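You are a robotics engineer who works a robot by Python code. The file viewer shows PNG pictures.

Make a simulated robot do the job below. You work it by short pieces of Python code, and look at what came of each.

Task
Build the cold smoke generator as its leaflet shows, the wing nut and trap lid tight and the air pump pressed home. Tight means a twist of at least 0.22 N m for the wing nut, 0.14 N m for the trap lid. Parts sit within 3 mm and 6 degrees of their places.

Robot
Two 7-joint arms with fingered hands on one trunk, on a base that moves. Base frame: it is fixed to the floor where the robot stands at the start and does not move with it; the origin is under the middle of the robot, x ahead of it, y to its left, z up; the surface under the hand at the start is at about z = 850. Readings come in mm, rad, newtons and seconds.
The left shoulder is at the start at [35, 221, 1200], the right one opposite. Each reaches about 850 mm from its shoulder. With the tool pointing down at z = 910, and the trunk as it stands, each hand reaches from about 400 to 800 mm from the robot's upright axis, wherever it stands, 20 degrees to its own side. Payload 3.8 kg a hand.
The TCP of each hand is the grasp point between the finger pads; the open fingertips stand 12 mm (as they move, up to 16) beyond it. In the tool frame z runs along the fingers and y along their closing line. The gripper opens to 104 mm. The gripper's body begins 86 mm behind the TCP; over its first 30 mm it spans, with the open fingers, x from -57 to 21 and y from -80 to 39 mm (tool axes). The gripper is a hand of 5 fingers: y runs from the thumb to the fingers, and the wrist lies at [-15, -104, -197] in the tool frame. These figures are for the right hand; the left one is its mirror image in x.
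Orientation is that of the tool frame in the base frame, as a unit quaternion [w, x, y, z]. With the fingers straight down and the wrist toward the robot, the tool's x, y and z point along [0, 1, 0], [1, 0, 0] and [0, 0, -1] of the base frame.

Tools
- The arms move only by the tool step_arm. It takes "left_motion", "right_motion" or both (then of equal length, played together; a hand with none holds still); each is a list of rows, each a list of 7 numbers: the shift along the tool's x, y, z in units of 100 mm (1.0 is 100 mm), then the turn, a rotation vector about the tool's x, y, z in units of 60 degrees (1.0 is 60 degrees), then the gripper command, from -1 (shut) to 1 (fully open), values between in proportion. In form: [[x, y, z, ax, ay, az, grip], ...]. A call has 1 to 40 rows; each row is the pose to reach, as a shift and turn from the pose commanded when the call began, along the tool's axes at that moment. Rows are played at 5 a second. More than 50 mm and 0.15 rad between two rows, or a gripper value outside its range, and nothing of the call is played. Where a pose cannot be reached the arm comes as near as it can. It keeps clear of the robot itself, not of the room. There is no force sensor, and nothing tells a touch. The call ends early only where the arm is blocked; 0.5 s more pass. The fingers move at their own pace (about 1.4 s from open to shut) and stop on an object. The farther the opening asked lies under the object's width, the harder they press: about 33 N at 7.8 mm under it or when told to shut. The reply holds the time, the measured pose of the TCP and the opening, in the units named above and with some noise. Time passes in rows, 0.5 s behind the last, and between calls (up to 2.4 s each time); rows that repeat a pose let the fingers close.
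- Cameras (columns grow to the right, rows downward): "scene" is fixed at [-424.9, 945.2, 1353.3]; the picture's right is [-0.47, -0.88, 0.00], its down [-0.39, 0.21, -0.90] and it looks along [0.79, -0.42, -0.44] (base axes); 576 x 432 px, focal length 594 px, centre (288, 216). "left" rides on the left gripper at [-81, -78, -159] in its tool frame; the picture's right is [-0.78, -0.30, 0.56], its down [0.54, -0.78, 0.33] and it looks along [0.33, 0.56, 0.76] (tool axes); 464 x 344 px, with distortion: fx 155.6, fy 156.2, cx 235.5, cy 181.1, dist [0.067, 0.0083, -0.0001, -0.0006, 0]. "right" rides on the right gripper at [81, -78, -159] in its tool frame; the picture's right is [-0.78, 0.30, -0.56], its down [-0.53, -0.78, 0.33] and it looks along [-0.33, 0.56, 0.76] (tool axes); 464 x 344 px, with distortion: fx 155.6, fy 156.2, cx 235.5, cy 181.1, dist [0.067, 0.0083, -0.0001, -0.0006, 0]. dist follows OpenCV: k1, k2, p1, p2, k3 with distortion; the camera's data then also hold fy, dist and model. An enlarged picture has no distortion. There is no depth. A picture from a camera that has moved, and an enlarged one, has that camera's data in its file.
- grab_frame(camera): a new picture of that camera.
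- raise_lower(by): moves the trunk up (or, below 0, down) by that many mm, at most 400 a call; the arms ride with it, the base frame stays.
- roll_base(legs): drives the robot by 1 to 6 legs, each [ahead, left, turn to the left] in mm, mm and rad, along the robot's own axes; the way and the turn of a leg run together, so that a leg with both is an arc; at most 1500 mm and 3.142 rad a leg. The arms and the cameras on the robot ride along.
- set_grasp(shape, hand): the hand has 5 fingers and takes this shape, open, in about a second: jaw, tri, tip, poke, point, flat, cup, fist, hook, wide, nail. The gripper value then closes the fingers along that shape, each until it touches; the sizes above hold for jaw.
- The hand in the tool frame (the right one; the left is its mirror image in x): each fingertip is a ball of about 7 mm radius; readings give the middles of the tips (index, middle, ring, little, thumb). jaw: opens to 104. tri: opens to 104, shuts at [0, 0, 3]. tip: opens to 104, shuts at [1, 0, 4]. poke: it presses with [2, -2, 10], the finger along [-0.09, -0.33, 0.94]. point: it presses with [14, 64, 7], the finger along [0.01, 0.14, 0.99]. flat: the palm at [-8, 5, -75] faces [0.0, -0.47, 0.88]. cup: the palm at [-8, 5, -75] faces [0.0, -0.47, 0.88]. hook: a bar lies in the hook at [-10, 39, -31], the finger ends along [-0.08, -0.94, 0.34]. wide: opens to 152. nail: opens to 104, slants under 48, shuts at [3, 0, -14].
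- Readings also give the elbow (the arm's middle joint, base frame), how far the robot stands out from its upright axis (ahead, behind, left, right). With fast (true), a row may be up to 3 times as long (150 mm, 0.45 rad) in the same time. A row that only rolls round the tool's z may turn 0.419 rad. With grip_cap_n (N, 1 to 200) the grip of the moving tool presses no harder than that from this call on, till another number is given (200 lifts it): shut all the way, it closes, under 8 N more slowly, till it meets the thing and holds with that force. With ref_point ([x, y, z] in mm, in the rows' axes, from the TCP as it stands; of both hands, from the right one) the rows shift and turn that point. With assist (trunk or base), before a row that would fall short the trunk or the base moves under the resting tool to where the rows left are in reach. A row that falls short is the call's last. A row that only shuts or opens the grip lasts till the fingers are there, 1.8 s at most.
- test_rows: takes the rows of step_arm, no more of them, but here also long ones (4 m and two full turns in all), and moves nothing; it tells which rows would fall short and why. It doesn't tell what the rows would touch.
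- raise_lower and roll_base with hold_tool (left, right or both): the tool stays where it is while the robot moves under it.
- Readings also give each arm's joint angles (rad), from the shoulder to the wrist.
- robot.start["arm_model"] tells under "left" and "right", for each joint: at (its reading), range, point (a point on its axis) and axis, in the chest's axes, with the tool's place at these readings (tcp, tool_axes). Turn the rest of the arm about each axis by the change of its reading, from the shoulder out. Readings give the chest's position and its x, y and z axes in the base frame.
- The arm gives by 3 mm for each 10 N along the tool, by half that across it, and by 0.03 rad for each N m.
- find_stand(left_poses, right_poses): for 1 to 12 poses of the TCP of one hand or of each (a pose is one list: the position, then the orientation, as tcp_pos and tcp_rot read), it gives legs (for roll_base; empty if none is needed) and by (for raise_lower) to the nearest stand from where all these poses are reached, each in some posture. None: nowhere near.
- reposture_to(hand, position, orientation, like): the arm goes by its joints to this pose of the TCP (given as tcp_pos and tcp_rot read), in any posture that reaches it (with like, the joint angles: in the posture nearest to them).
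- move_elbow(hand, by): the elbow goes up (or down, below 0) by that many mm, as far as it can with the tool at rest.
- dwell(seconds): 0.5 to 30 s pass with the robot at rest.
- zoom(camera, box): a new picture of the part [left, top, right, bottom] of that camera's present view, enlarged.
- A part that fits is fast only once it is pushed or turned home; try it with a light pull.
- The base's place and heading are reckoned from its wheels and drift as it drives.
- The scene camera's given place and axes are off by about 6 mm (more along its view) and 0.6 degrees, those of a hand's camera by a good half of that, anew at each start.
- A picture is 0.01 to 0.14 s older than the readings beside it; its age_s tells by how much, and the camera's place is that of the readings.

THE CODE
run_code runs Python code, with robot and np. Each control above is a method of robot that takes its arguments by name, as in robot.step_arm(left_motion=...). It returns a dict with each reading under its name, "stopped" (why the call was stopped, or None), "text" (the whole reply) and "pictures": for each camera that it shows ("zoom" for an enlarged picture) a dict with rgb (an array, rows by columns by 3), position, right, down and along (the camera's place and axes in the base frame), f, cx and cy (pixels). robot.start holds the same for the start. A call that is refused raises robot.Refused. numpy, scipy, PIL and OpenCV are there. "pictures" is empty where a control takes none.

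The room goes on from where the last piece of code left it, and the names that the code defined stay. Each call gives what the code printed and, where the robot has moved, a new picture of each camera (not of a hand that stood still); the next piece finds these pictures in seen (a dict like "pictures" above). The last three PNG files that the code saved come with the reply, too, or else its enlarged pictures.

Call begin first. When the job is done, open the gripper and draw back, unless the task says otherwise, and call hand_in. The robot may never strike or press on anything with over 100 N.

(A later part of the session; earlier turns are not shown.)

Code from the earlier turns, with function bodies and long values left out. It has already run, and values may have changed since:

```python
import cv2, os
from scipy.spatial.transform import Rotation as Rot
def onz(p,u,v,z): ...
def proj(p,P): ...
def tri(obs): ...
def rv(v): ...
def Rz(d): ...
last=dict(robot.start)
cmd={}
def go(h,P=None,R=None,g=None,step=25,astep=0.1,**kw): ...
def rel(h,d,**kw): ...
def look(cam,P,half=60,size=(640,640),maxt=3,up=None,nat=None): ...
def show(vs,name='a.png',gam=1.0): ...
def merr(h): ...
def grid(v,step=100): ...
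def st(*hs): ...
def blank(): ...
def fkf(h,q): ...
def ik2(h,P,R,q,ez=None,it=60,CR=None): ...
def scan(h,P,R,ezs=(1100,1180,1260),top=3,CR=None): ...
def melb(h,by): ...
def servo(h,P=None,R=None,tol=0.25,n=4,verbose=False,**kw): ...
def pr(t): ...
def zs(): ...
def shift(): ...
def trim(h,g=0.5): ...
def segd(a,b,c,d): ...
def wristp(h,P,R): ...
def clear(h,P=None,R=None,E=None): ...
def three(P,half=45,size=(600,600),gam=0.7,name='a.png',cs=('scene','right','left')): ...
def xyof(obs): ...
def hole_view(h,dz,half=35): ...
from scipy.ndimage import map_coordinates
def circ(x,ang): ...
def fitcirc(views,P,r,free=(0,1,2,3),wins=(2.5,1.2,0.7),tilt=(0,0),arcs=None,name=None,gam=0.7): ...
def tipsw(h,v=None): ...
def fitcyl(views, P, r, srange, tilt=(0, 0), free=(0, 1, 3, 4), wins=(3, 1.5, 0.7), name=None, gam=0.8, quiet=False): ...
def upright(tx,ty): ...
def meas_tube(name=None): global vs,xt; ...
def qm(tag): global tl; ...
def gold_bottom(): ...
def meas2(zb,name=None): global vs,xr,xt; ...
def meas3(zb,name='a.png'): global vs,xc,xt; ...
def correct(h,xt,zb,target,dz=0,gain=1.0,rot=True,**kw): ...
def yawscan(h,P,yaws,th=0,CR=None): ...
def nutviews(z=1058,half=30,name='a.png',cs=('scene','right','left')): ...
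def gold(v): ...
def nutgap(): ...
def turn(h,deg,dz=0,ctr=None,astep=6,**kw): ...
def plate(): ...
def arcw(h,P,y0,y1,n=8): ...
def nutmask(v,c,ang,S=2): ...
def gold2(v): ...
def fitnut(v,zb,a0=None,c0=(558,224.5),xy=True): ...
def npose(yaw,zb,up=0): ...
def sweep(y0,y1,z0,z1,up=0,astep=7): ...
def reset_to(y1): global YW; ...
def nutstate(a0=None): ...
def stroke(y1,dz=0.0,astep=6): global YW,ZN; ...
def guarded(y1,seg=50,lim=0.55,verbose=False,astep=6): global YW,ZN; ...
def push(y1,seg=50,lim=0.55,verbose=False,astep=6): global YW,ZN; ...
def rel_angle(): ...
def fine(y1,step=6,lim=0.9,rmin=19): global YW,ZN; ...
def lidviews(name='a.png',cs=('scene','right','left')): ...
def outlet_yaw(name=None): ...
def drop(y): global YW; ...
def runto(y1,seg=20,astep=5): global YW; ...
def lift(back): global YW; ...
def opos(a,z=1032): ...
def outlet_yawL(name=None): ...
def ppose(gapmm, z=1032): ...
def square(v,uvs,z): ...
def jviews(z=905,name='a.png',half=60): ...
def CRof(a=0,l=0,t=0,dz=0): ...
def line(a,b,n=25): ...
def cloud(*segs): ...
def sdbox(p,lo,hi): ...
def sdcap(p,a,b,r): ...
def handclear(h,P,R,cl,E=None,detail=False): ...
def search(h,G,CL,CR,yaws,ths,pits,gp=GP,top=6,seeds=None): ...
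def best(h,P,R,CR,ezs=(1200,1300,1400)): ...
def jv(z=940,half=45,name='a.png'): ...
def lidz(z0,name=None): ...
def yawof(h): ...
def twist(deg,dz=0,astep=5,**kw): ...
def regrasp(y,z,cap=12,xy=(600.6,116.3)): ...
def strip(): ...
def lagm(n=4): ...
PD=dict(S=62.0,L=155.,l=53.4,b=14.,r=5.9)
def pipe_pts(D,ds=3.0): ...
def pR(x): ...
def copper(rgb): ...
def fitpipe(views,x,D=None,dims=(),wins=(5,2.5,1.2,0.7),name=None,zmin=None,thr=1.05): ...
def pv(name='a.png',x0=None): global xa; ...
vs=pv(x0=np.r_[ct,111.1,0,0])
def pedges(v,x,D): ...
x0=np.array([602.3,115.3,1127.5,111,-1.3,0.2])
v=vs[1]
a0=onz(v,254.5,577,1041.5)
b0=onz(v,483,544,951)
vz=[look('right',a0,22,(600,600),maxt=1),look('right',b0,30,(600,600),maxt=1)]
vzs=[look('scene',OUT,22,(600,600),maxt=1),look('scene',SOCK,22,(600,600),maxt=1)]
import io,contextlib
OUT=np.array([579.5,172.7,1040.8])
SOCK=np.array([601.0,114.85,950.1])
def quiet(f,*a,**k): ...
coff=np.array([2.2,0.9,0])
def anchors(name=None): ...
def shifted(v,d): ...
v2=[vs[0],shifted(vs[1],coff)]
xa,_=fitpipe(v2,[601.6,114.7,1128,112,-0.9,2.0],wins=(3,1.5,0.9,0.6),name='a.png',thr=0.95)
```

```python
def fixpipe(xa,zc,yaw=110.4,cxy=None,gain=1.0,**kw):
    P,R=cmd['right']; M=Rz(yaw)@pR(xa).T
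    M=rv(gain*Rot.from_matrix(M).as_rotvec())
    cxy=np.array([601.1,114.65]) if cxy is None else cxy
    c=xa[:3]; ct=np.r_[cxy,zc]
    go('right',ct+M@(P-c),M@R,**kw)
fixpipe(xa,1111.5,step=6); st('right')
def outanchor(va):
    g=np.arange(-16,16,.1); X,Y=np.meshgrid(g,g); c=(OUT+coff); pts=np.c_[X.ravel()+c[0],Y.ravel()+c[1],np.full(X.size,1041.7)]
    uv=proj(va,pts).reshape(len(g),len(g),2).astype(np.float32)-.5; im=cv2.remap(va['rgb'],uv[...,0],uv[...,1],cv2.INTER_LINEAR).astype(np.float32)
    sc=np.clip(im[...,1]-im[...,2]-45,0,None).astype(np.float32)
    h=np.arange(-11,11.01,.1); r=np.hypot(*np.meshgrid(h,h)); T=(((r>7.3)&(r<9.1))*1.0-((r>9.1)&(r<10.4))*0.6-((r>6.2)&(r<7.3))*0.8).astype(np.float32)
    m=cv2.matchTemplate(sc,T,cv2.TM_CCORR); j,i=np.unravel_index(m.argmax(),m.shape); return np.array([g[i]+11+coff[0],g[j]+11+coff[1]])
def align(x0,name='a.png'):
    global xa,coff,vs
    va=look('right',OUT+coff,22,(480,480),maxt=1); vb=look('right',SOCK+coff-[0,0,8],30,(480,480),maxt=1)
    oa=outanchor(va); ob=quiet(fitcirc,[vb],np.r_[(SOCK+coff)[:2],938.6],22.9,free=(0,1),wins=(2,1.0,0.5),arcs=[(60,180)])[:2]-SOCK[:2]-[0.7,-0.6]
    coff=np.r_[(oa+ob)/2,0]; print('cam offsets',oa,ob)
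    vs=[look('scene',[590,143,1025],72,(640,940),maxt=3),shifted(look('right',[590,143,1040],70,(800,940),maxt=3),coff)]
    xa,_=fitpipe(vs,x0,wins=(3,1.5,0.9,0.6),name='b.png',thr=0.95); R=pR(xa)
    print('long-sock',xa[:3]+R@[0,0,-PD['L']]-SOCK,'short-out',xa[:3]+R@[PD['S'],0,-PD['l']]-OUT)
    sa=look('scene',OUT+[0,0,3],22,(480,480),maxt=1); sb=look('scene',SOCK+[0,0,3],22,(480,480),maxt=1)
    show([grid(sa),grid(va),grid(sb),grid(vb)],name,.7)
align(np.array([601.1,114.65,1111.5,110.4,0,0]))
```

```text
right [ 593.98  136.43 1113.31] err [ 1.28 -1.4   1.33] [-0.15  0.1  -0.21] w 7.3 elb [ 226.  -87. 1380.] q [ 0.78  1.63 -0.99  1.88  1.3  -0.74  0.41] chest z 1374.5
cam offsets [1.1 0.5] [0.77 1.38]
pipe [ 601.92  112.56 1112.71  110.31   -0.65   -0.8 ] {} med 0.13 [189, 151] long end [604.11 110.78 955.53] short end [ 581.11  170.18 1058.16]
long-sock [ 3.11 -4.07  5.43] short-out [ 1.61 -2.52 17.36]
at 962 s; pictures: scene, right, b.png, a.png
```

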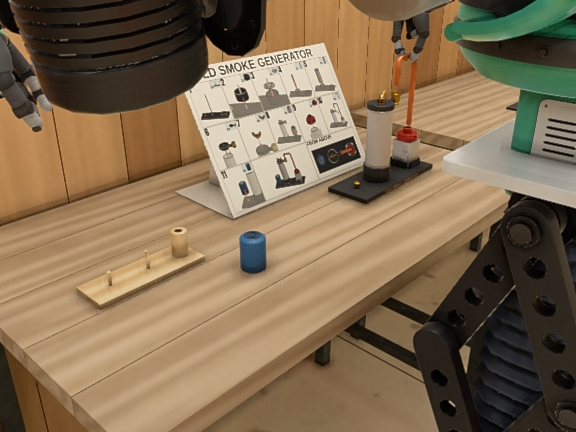

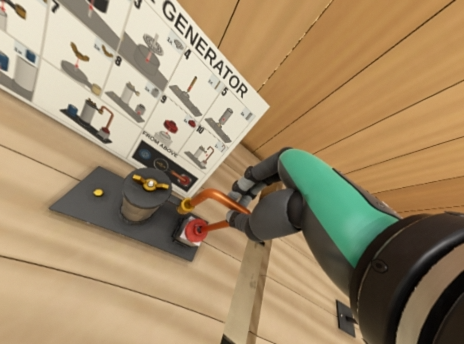

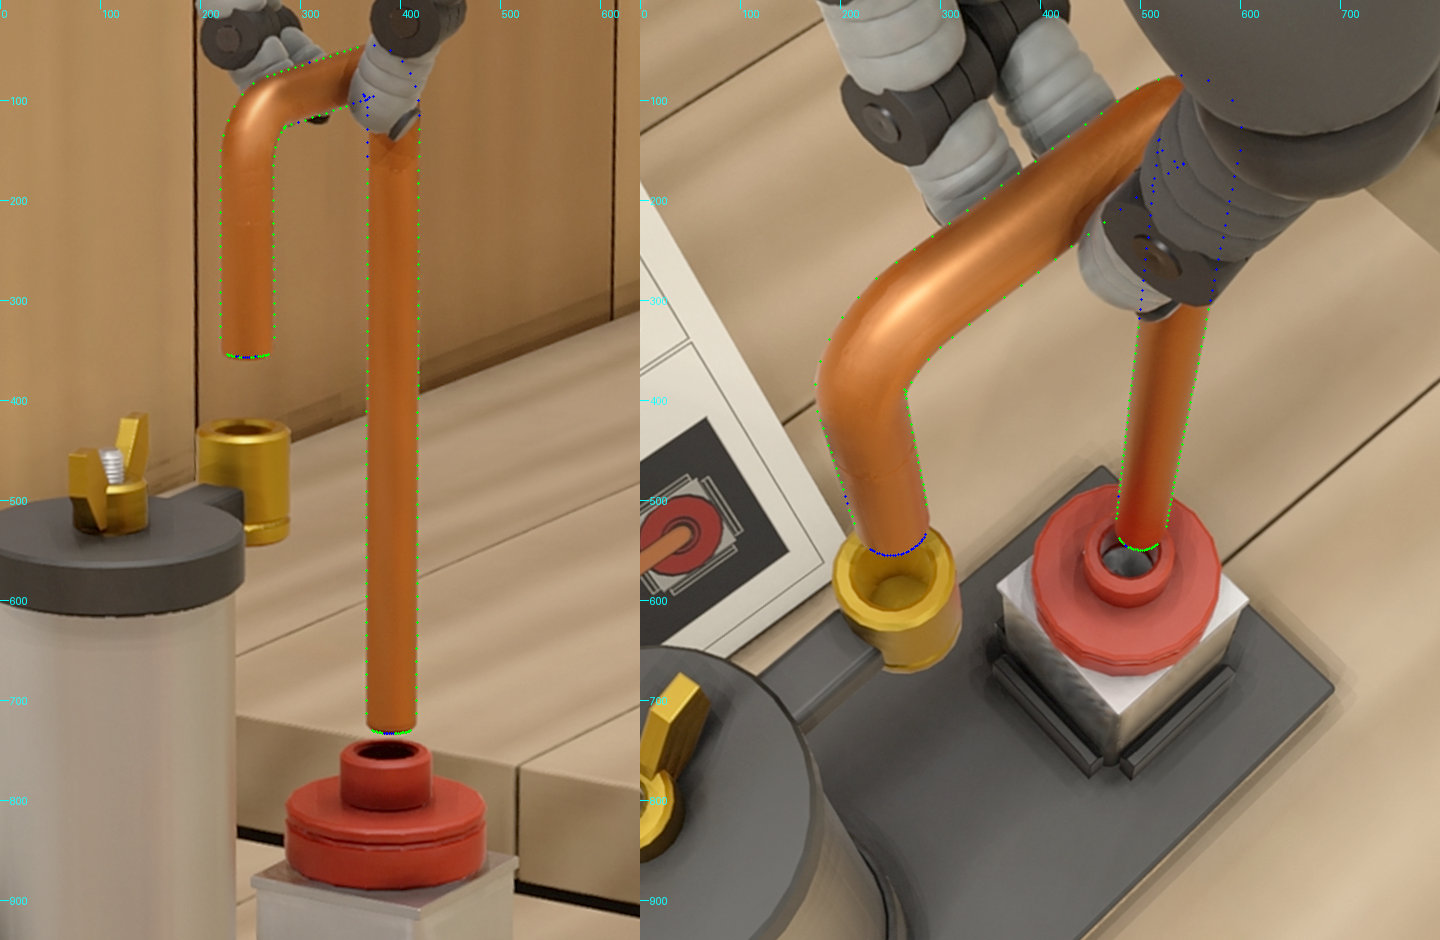

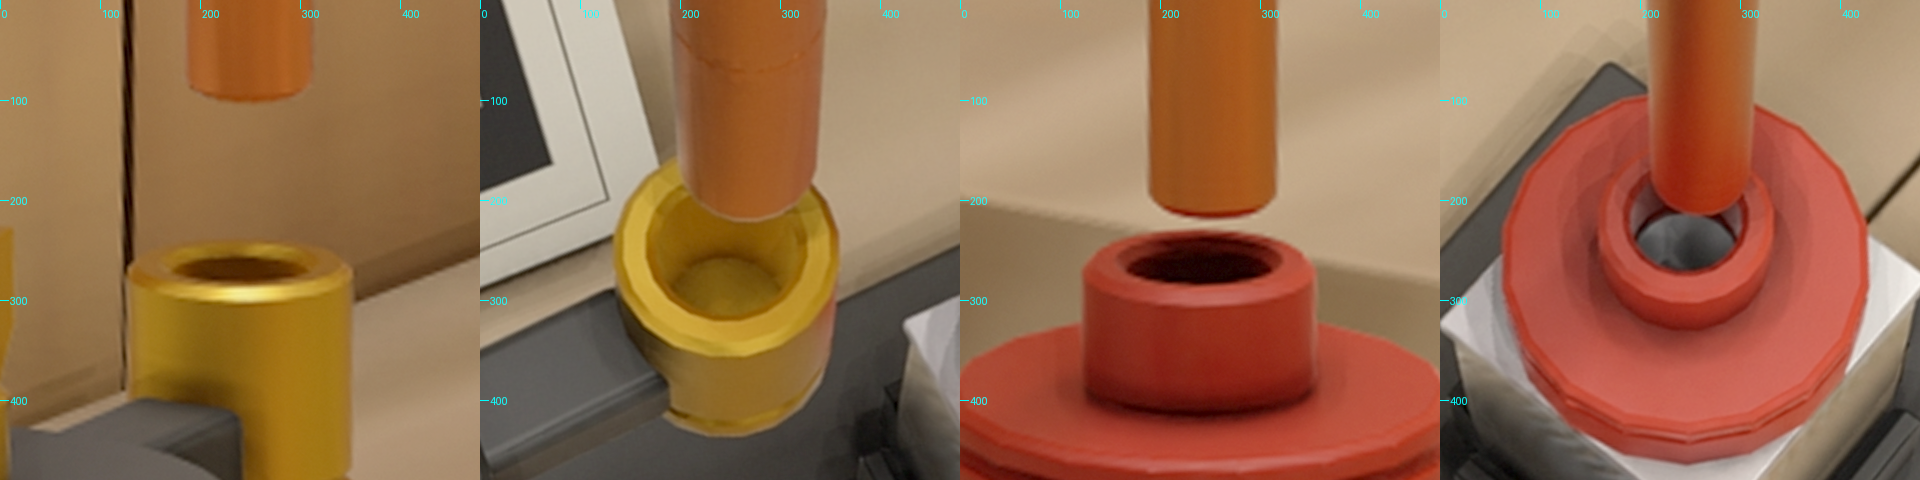

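```python
fixpipe(xa,1111.0,gain=0.8,cxy=np.array([601.1,114.3]),step=1.5,astep=0.005); st('right')
align(np.array([601.1,114.65,1111.0,110.4,0,0]))
```

```text
right [ 592.83  138.09 1111.25] err [ 0.99 -1.48  0.64] [-0.48 -0.08 -0.26] w 7.3 elb [ 225.  -85. 1380.] q [ 0.78  1.62 -0.99  1.87  1.3  -0.74  0.41] chest z 1374.5
cam offsets [-1.16  0.04] [-0.09  1.18]
pipe [ 602.02  114.46 1110.99  110.3    -0.59   -0.58] {} med 0.12 [173, 151] long end [603.61 112.85 953.8 ] short end [ 581.03  172.15 1056.58]
long-sock [ 2.61 -2.    3.7 ] short-out [ 1.53 -0.55 15.78]
at 963 s; pictures: scene, b.png, a.png
```

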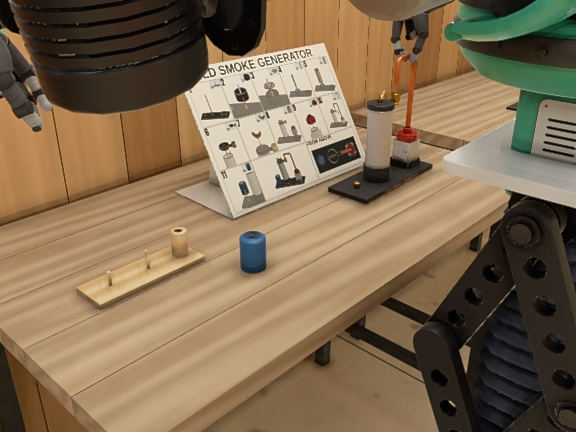

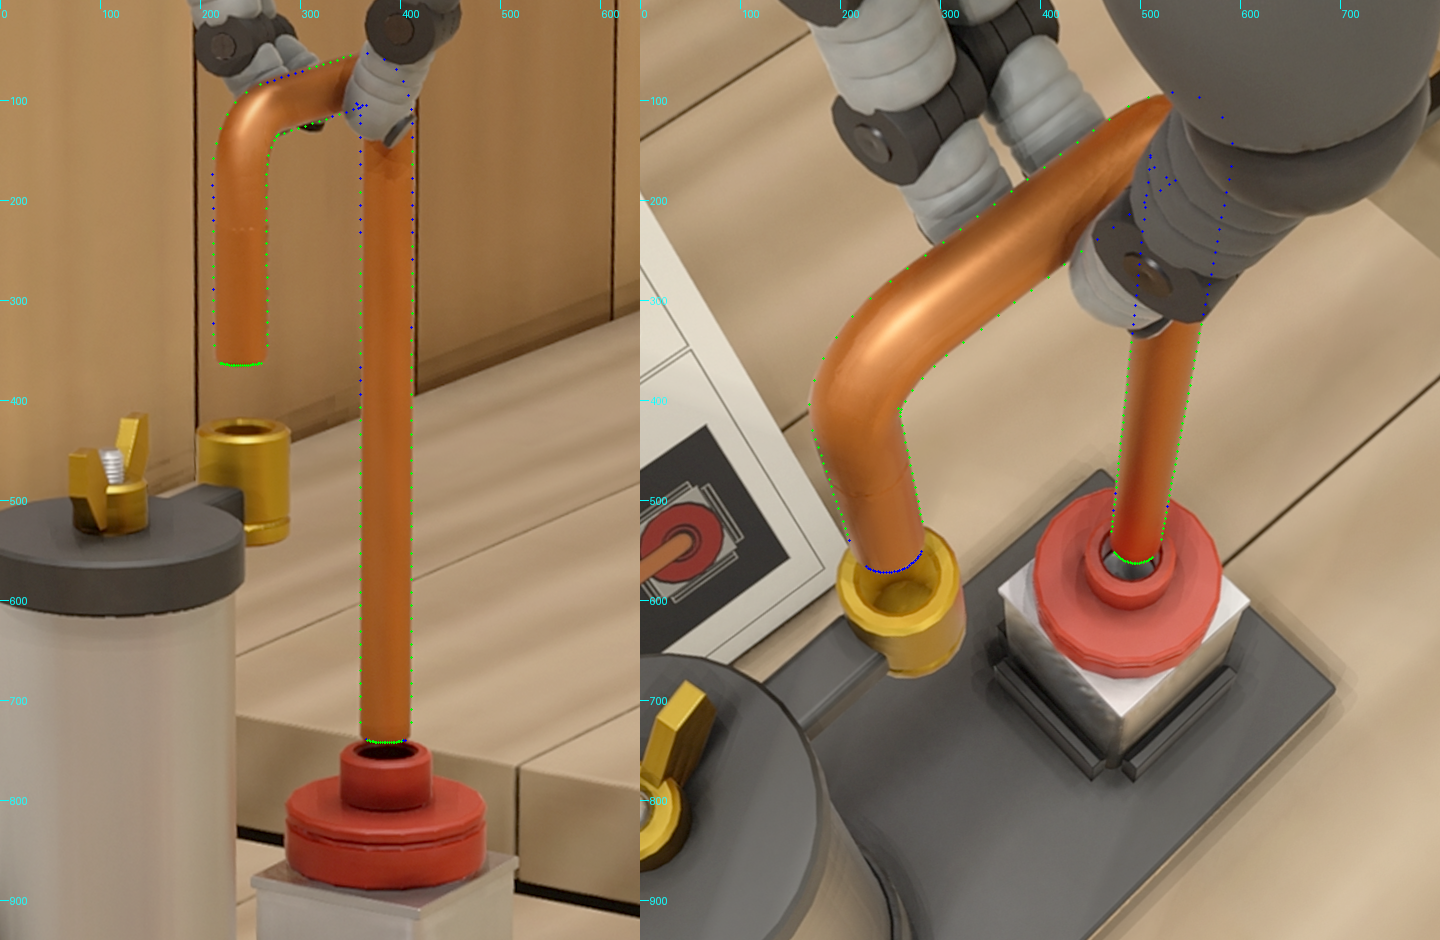

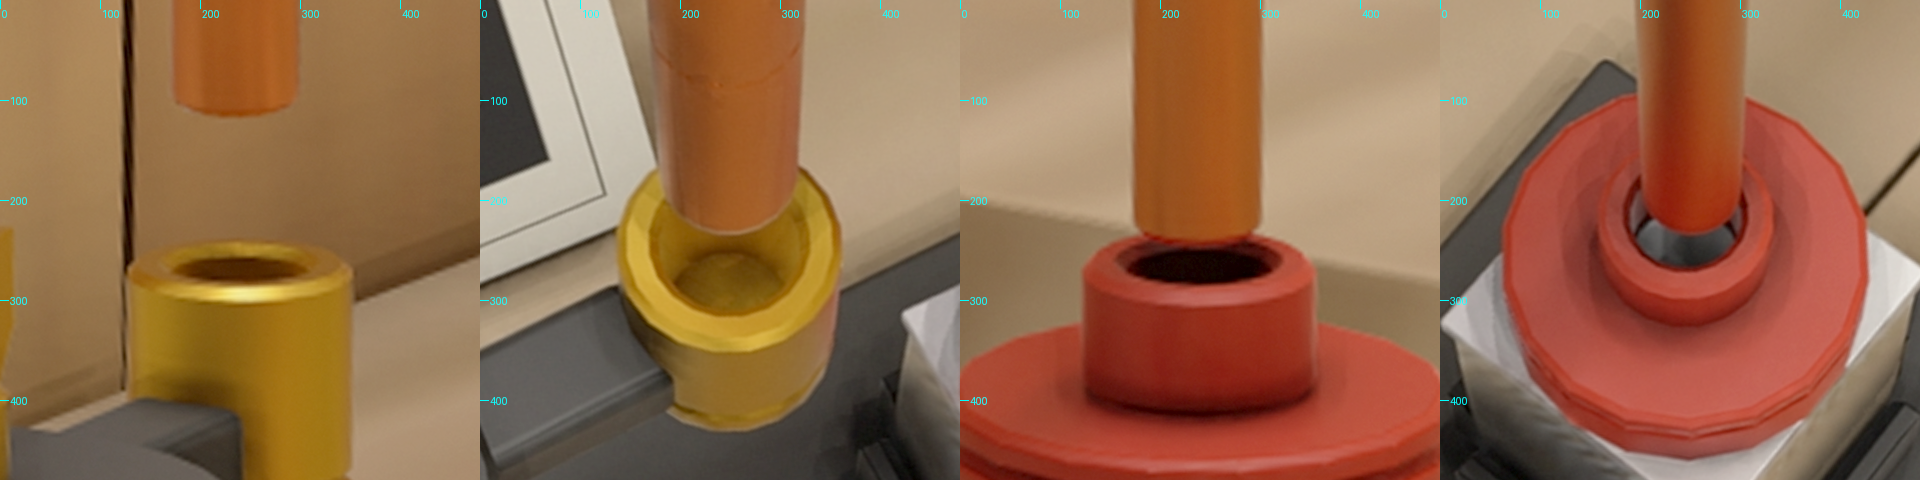

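```python
fixpipe(xa,1110.2,gain=1.0,cxy=np.array([601.3,114.6]),step=1.5,astep=0.005); st('right')
align(np.array([601.1,114.65,1110.2,110.4,0,0]))
```

```text
right [ 591.63  138.98 1110.57] err [ 0.56 -0.72  0.39] [-0.26 -0.06 -0.41] w 7.4 elb [ 229.  -87. 1378.] q [ 0.78  1.62 -0.99  1.86  1.33 -0.74  0.39] chest z 1374.5
cam offsets [-1.53  0.21] [-0.22  1.19]
pipe [ 600.95  115.38 1109.97  110.35    0.45    0.3 ] {} med 0.13 [145, 135] long end [600.13 116.63 952.78] short end [ 579.08  174.03 1056.95]
long-sock [-0.87  1.78  2.68] short-out [-0.42  1.33 16.15]
at 964 s; pictures: scene, b.png, a.png
```

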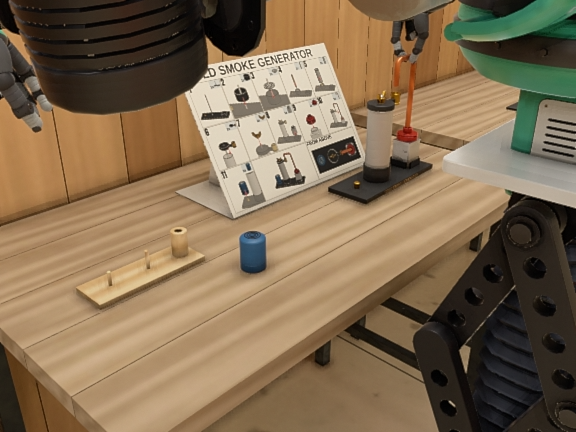

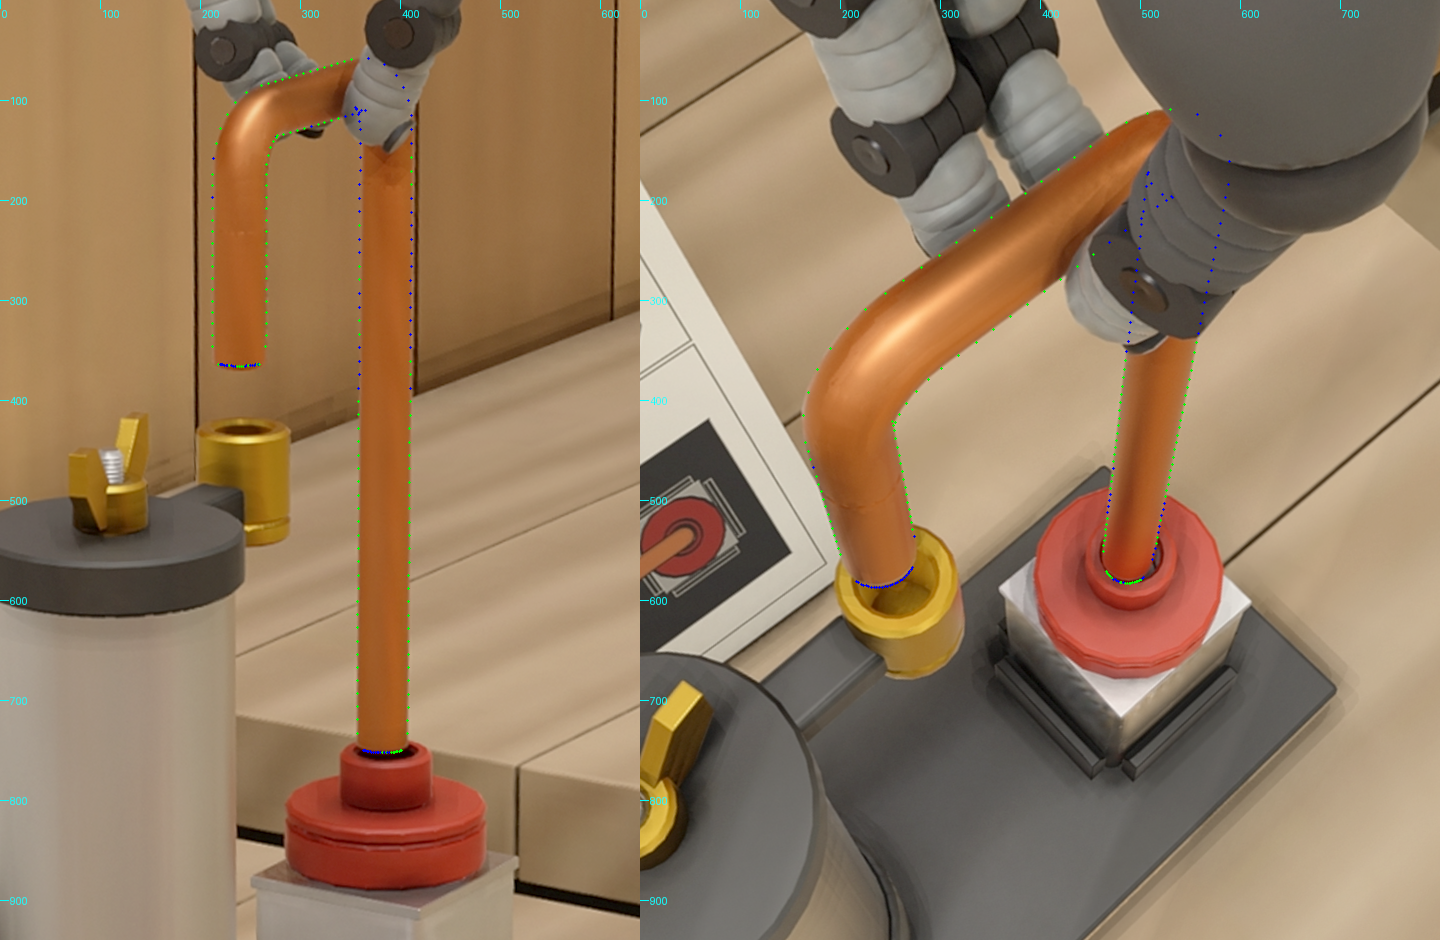

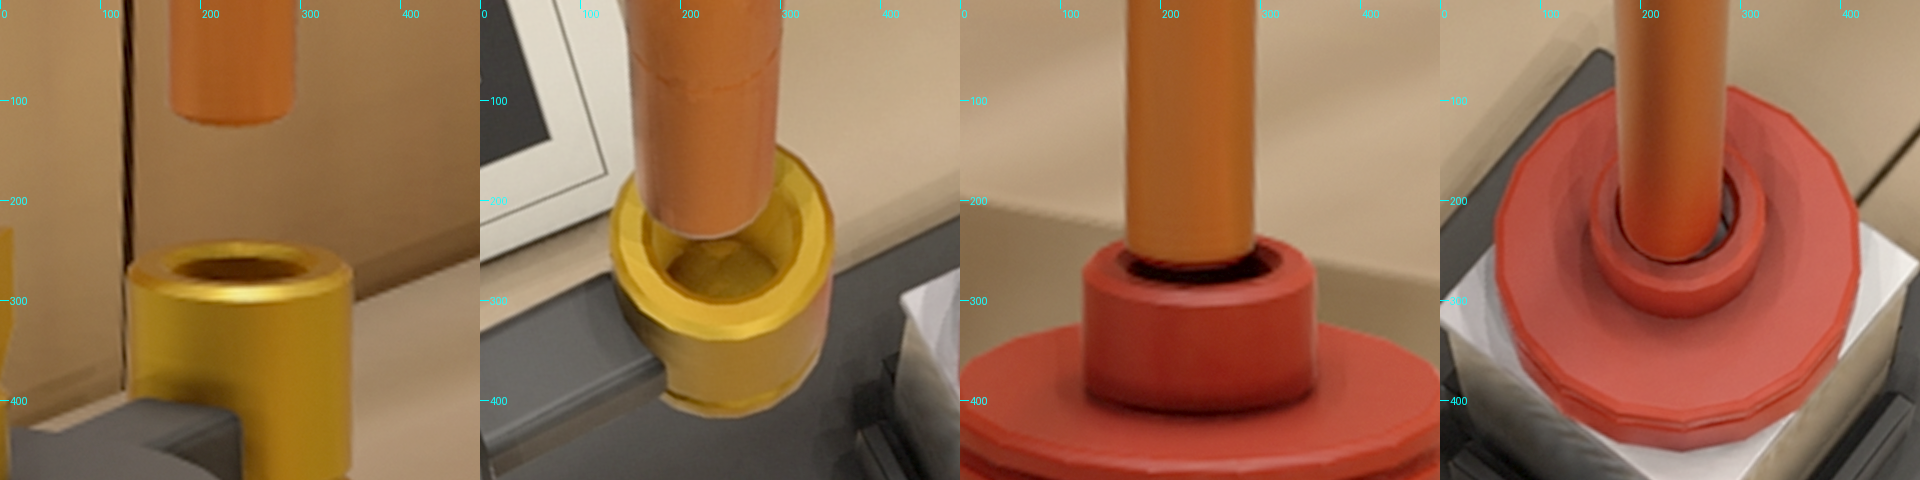

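```python
rel('right',[0.5,-1.2,-0.7]); rel('right',[0,0,-4],step=1.5); st('right')
align(np.array([601.1,114.65,1105.4,110.4,0,0]))
```

```text
right [ 592.73  138.32 1107.75] err [ 1.16 -0.17  2.27] [-0.24 -0.06 -0.42] w 7.3 elb [ 226.  -86. 1377.] q [ 0.77  1.62 -1.    1.86  1.33 -0.73  0.39] chest z 1374.5
cam offsets [0.03 1.6 ] [1.32 2.33]
pipe [ 600.41  113.32 1106.77  109.06    0.27   -0.46] {} med 0.14 [179, 132] long end [601.68 114.07 949.58] short end [ 580.57  172.28 1053.29]
long-sock [ 0.68 -0.78 -0.52] short-out [ 1.07 -0.42 12.49]
at 965 s; pictures: scene, right, b.png, a.png
```

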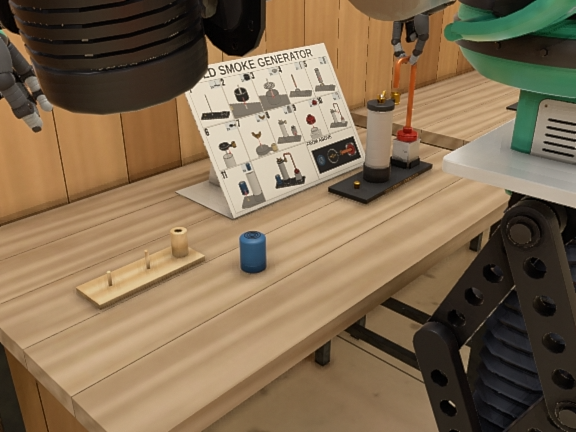

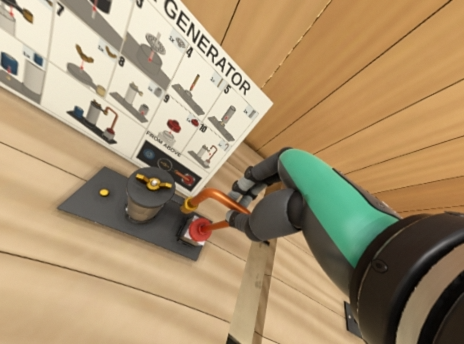

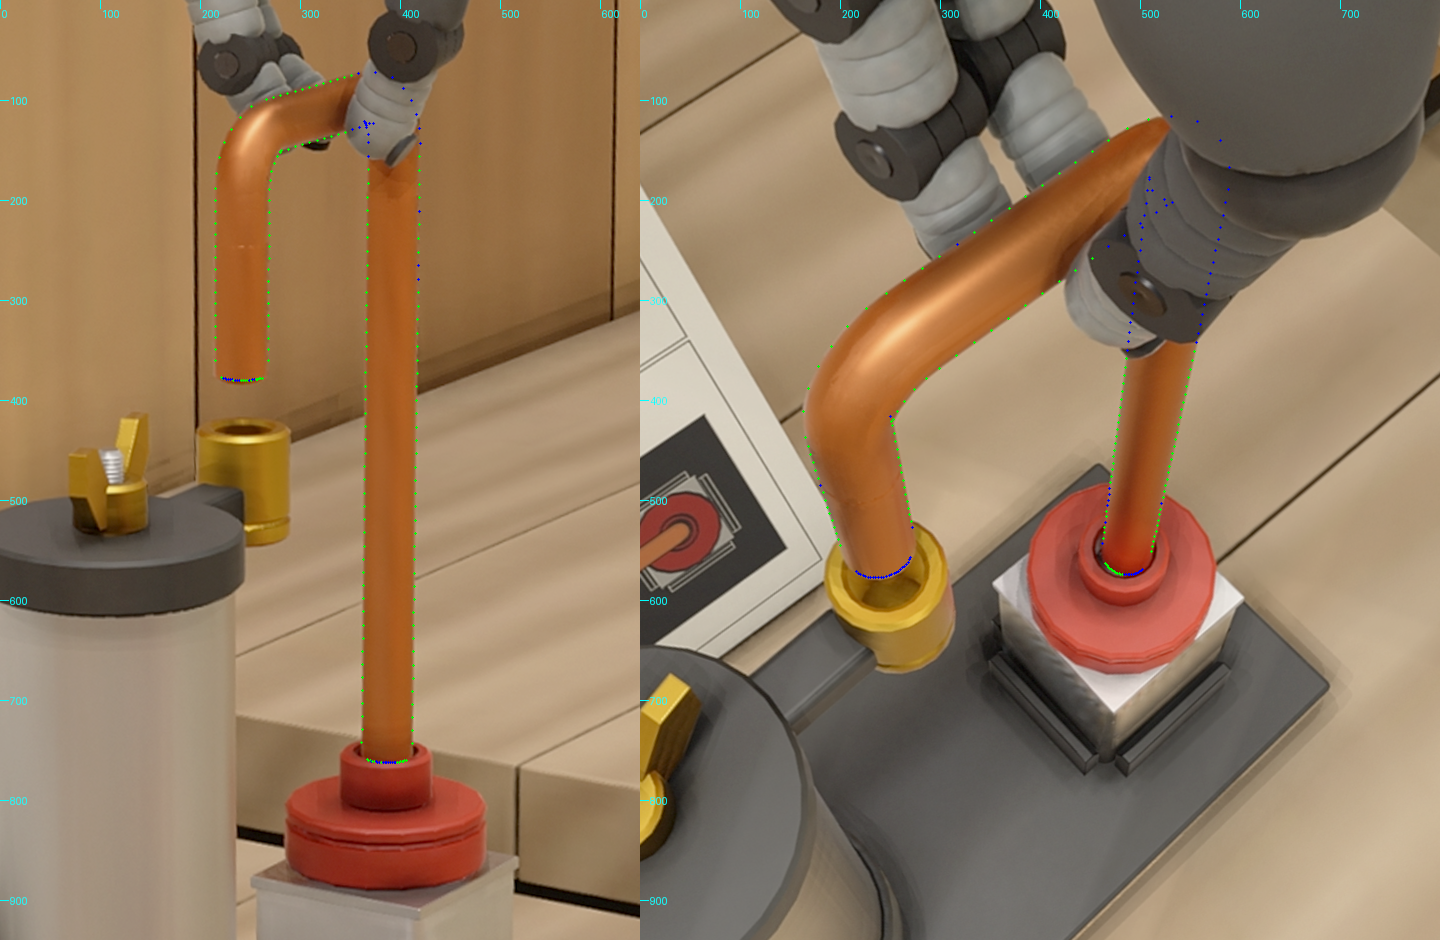

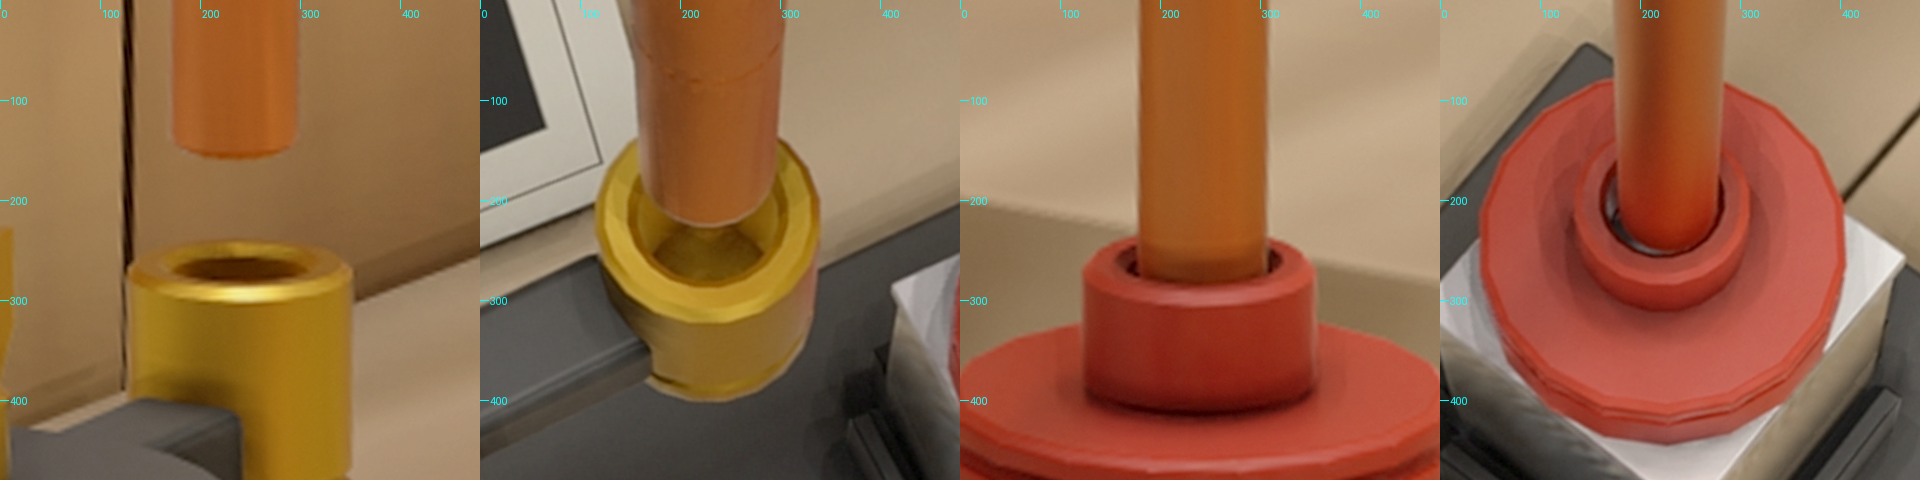

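```python
rel('right',[-0.4,0.2,-5],step=1.25); st('right')
align(np.array([600.5,114,1101.5,109.5,0,0]))
```

```text
right [ 592.6   138.72 1100.85] err [1.43 0.02 0.37] [-0.18 -0.03 -0.46] w 7.3 elb [ 230.  -83. 1377.] q [ 0.77  1.61 -1.    1.86  1.32 -0.72  0.4 ] chest z 1374.5
cam offsets [-0.73  0.87] [0.4  1.95]
pipe [ 600.94  114.14 1101.01  110.13   -0.05   -0.59] {} med 0.18 [165, 122] long end [602.57 114.   943.81] short end [ 580.13  172.4  1047.13]
long-sock [ 1.57 -0.85 -6.29] short-out [ 0.63 -0.3   6.33]
at 967 s; pictures: scene, right, b.png, a.png
```

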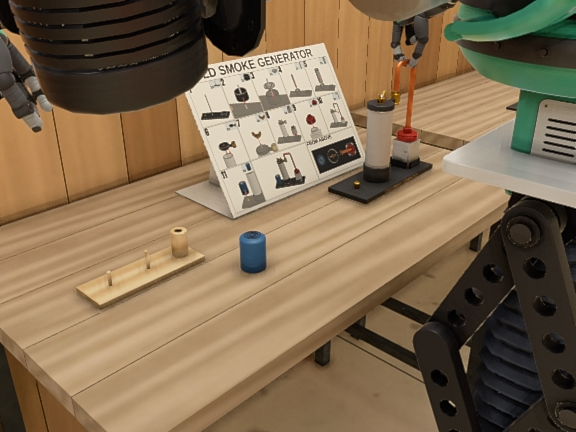

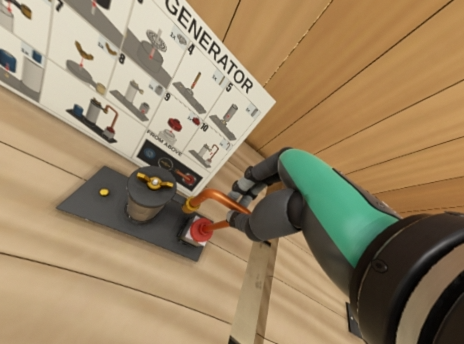

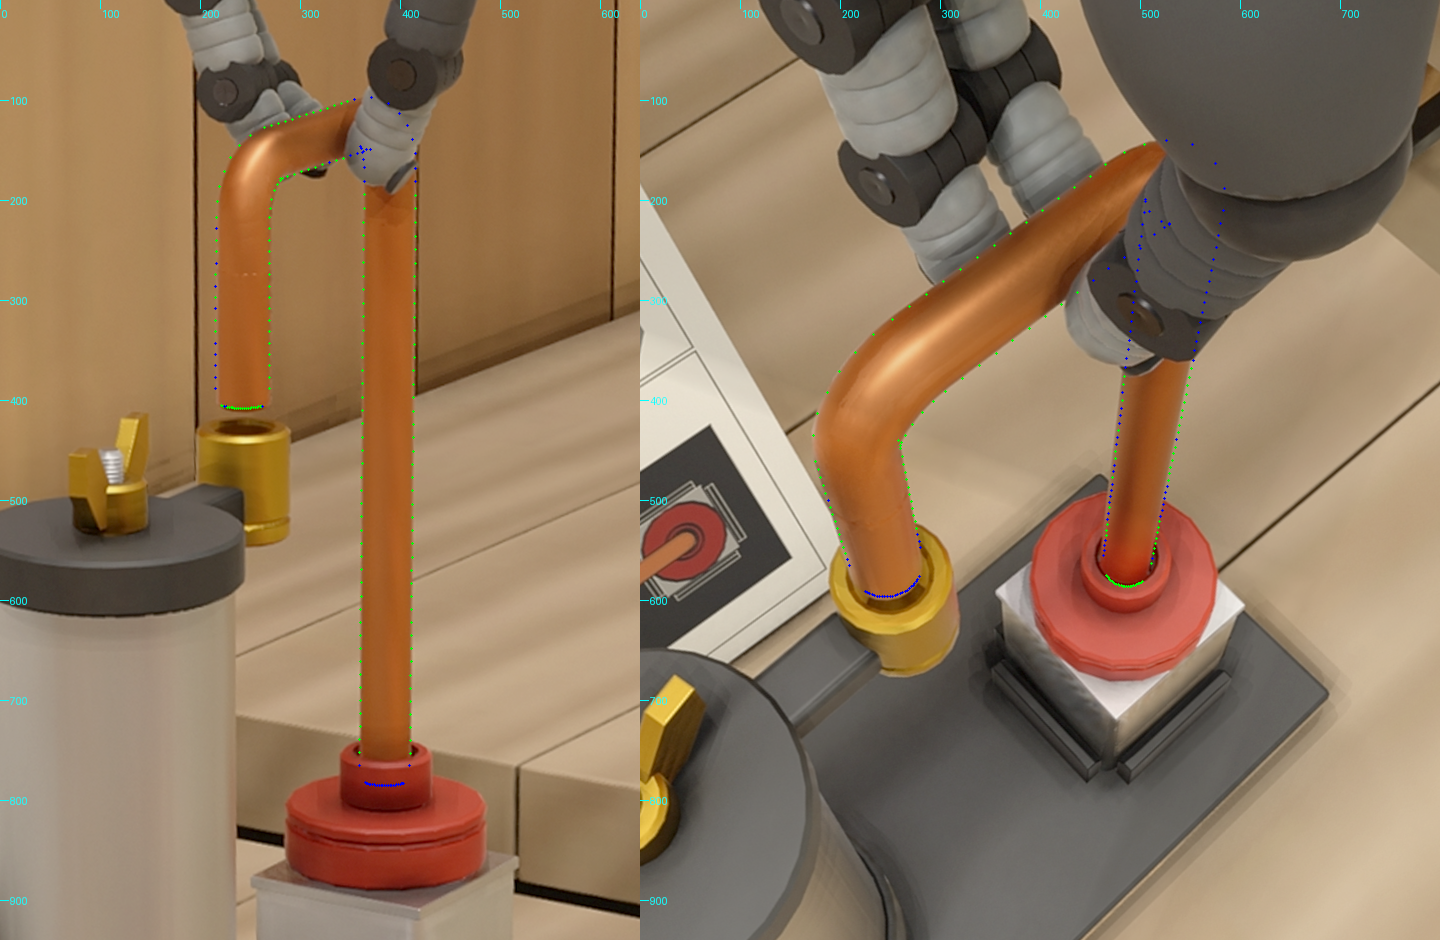

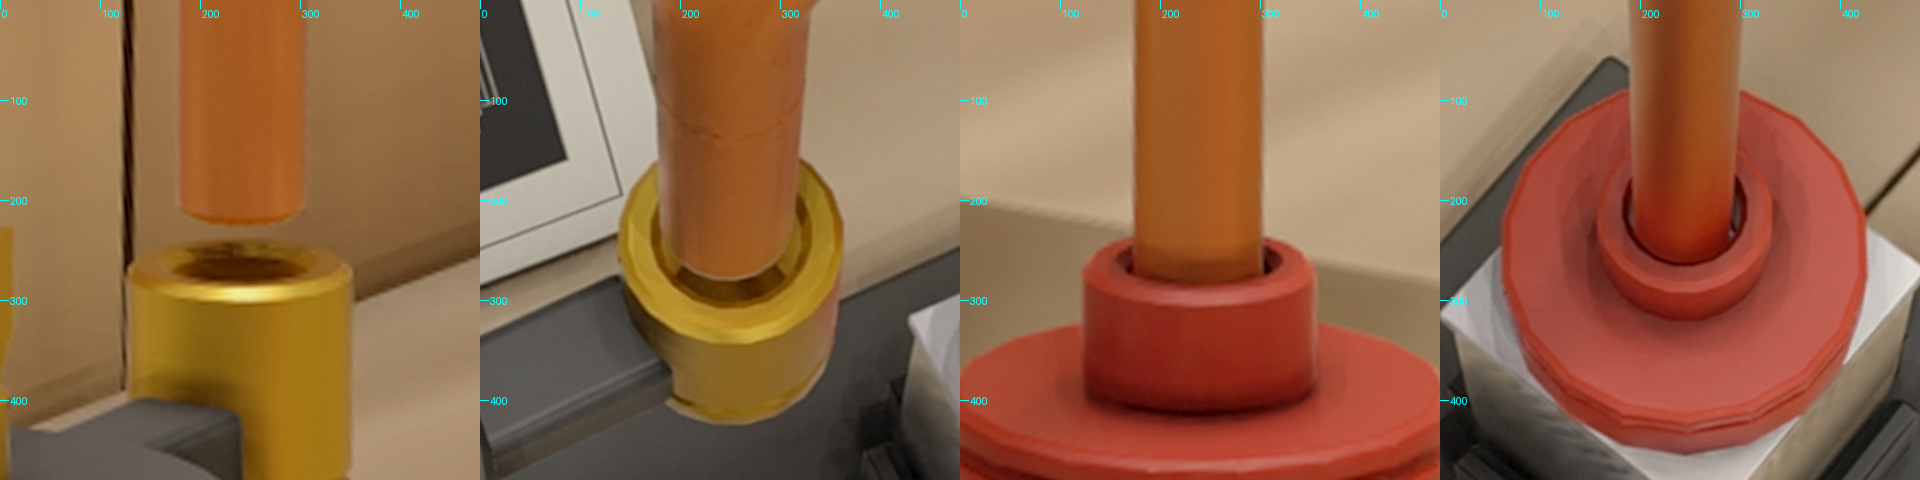

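```python
rel('right',[-0.2,0.1,-9],step=1.5); st('right')
align(np.array([600.8,114.2,1092,110.2,0,0]))
```

```text
right [ 592.07  137.59 1092.54] err [ 1.1  -1.2   1.06] [-0.39  0.01 -0.47] w 7.3 elb [ 229.  -83. 1374.] q [ 0.75  1.6  -1.01  1.85  1.3  -0.7   0.41] chest z 1374.4
cam offsets [-0.46 -0.59] [ 1.04 -0.1 ]
pipe [ 601.52  112.54 1090.49  109.7     1.14    0.52] {} med 0.21 [138, 138] long end [600.08 115.66 933.32] short end [ 580.1   172.06 1038.25]
long-sock [ -0.92   0.81 -16.78] short-out [ 0.6  -0.64 -2.55]
at 968 s; pictures: scene, right, b.png, a.png
```

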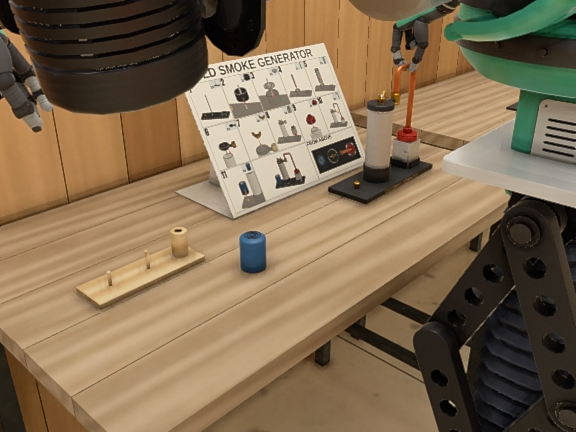

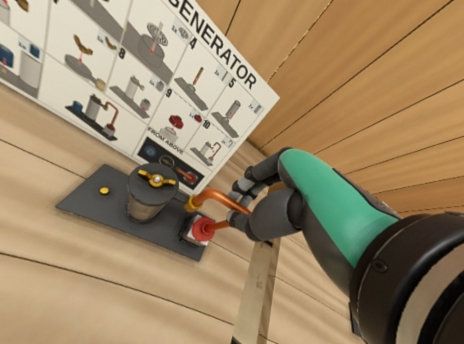

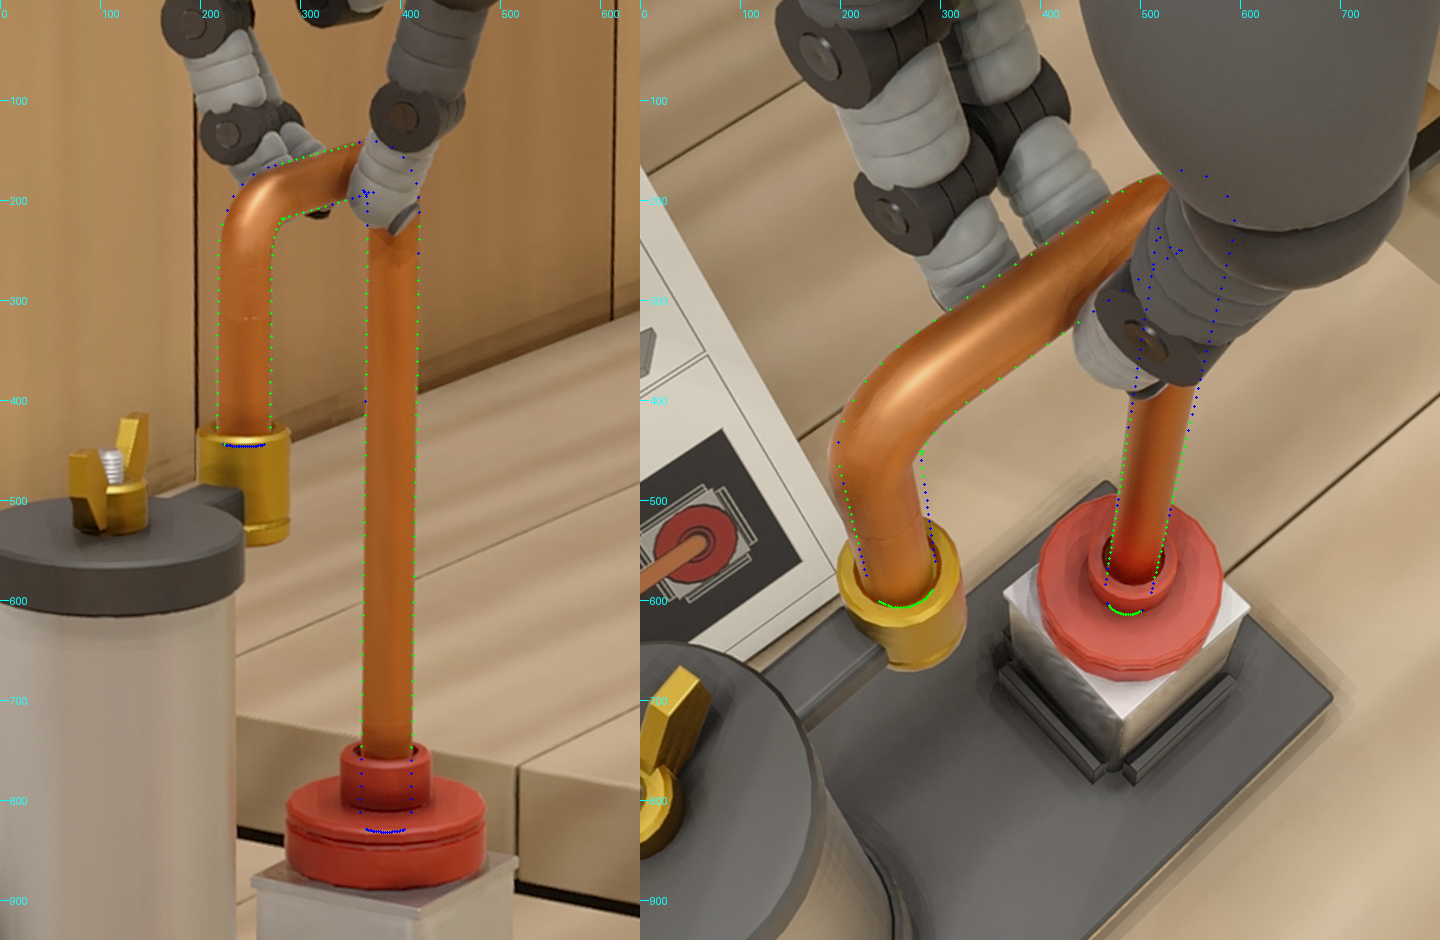

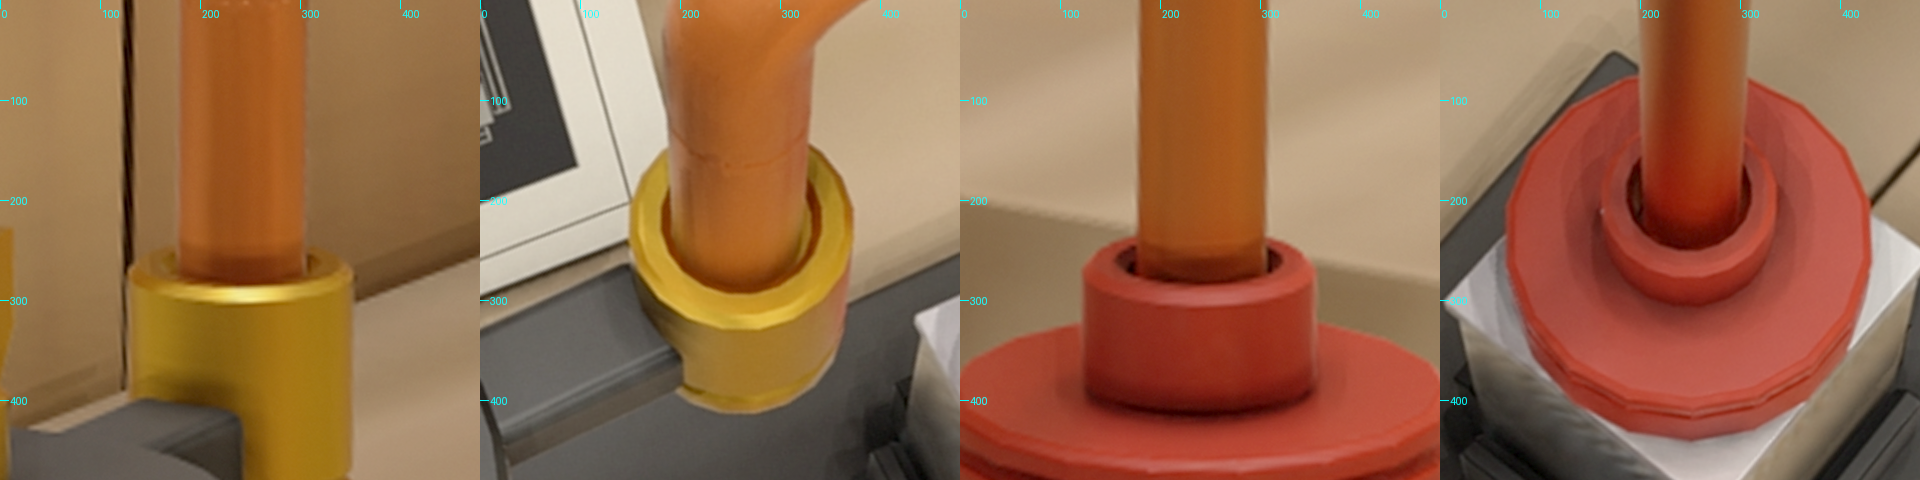

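```python
def barz(z0):
    v=look('scene',[586,155,z0],25,(500,500),maxt=1); c=cv2.GaussianBlur(copper(v['rgb']),(0,0),1)
    col=c[:,225:245].mean(1); i=np.where(col>1.25)[0]
    return v,(onz_line(v,i[0]),onz_line(v,i[-1])) if len(i) else None
def onz_line(v,row): return round(float(v['z0']-(row-250)*0.1/0.98),2)
def pipez(z0):
    v=look('scene',[590,143,z0-25],50,(640,700),maxt=2)
    best_=None
    x=np.array([601.2,114.3,z0,110.4,0,0]); im=cv2.GaussianBlur(copper(v['rgb']),(0,0),1)
    zs=np.arange(-8,8,.1); sc=[]
    P,T=pipe_pts(PD); sel=np.r_[np.arange(58,72)]
    for dz in zs:
        x2=x+[0,0,dz,0,0,0]; E,C,s=pedges(v,x2,PD); n=len(P); idx=np.r_[sel,sel+n]
        a=proj(v,E[idx]+(C[idx]-E[idx])*0.12)-.5; b=proj(v,E[idx]-(C[idx]-E[idx])*0.12)-.5
        mc=lambda Q: map_coordinates(im,[Q[:,1],Q[:,0]],order=1,mode='nearest'); sc.append(np.clip(mc(a)-mc(b),-.5,.5).mean())
    return round(z0+zs[int(np.argmax(sc))],1),v
z,v=pipez(1091.5); print(z)
for i in range(6):
    rel('right',[0,0.1,-4],step=1.5); z2,v=pipez(z-3); print(cmd['right'][0],merr('right')[0],z2,last['right_gripper_width'])
    if z-z2<2.3: z=z2; break
    z=z2
show([v,look('right',[590,143,1030],70,(700,700),maxt=2)],'a.png',.7)
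```

```text
1091.7
[ 590.97  138.9  1087.48] [ 0.34 -0.9  -0.55] 1087.5 7.3
[ 590.97  139.   1083.48] [ 1.1  -1.12  0.84] 1083.8 4.8
[ 590.97  139.1  1079.48] [ 1.32 -1.61 -0.2 ] 1080.2 4.9
[ 590.97  139.2  1075.48] [ 0.33 -1.4   1.28] 1077.1 4.8
[ 590.97  139.3  1071.48] [ 1.49 -0.08  0.81] 1082.0 3.2
at 973 s; pictures: scene, right, a.png
```

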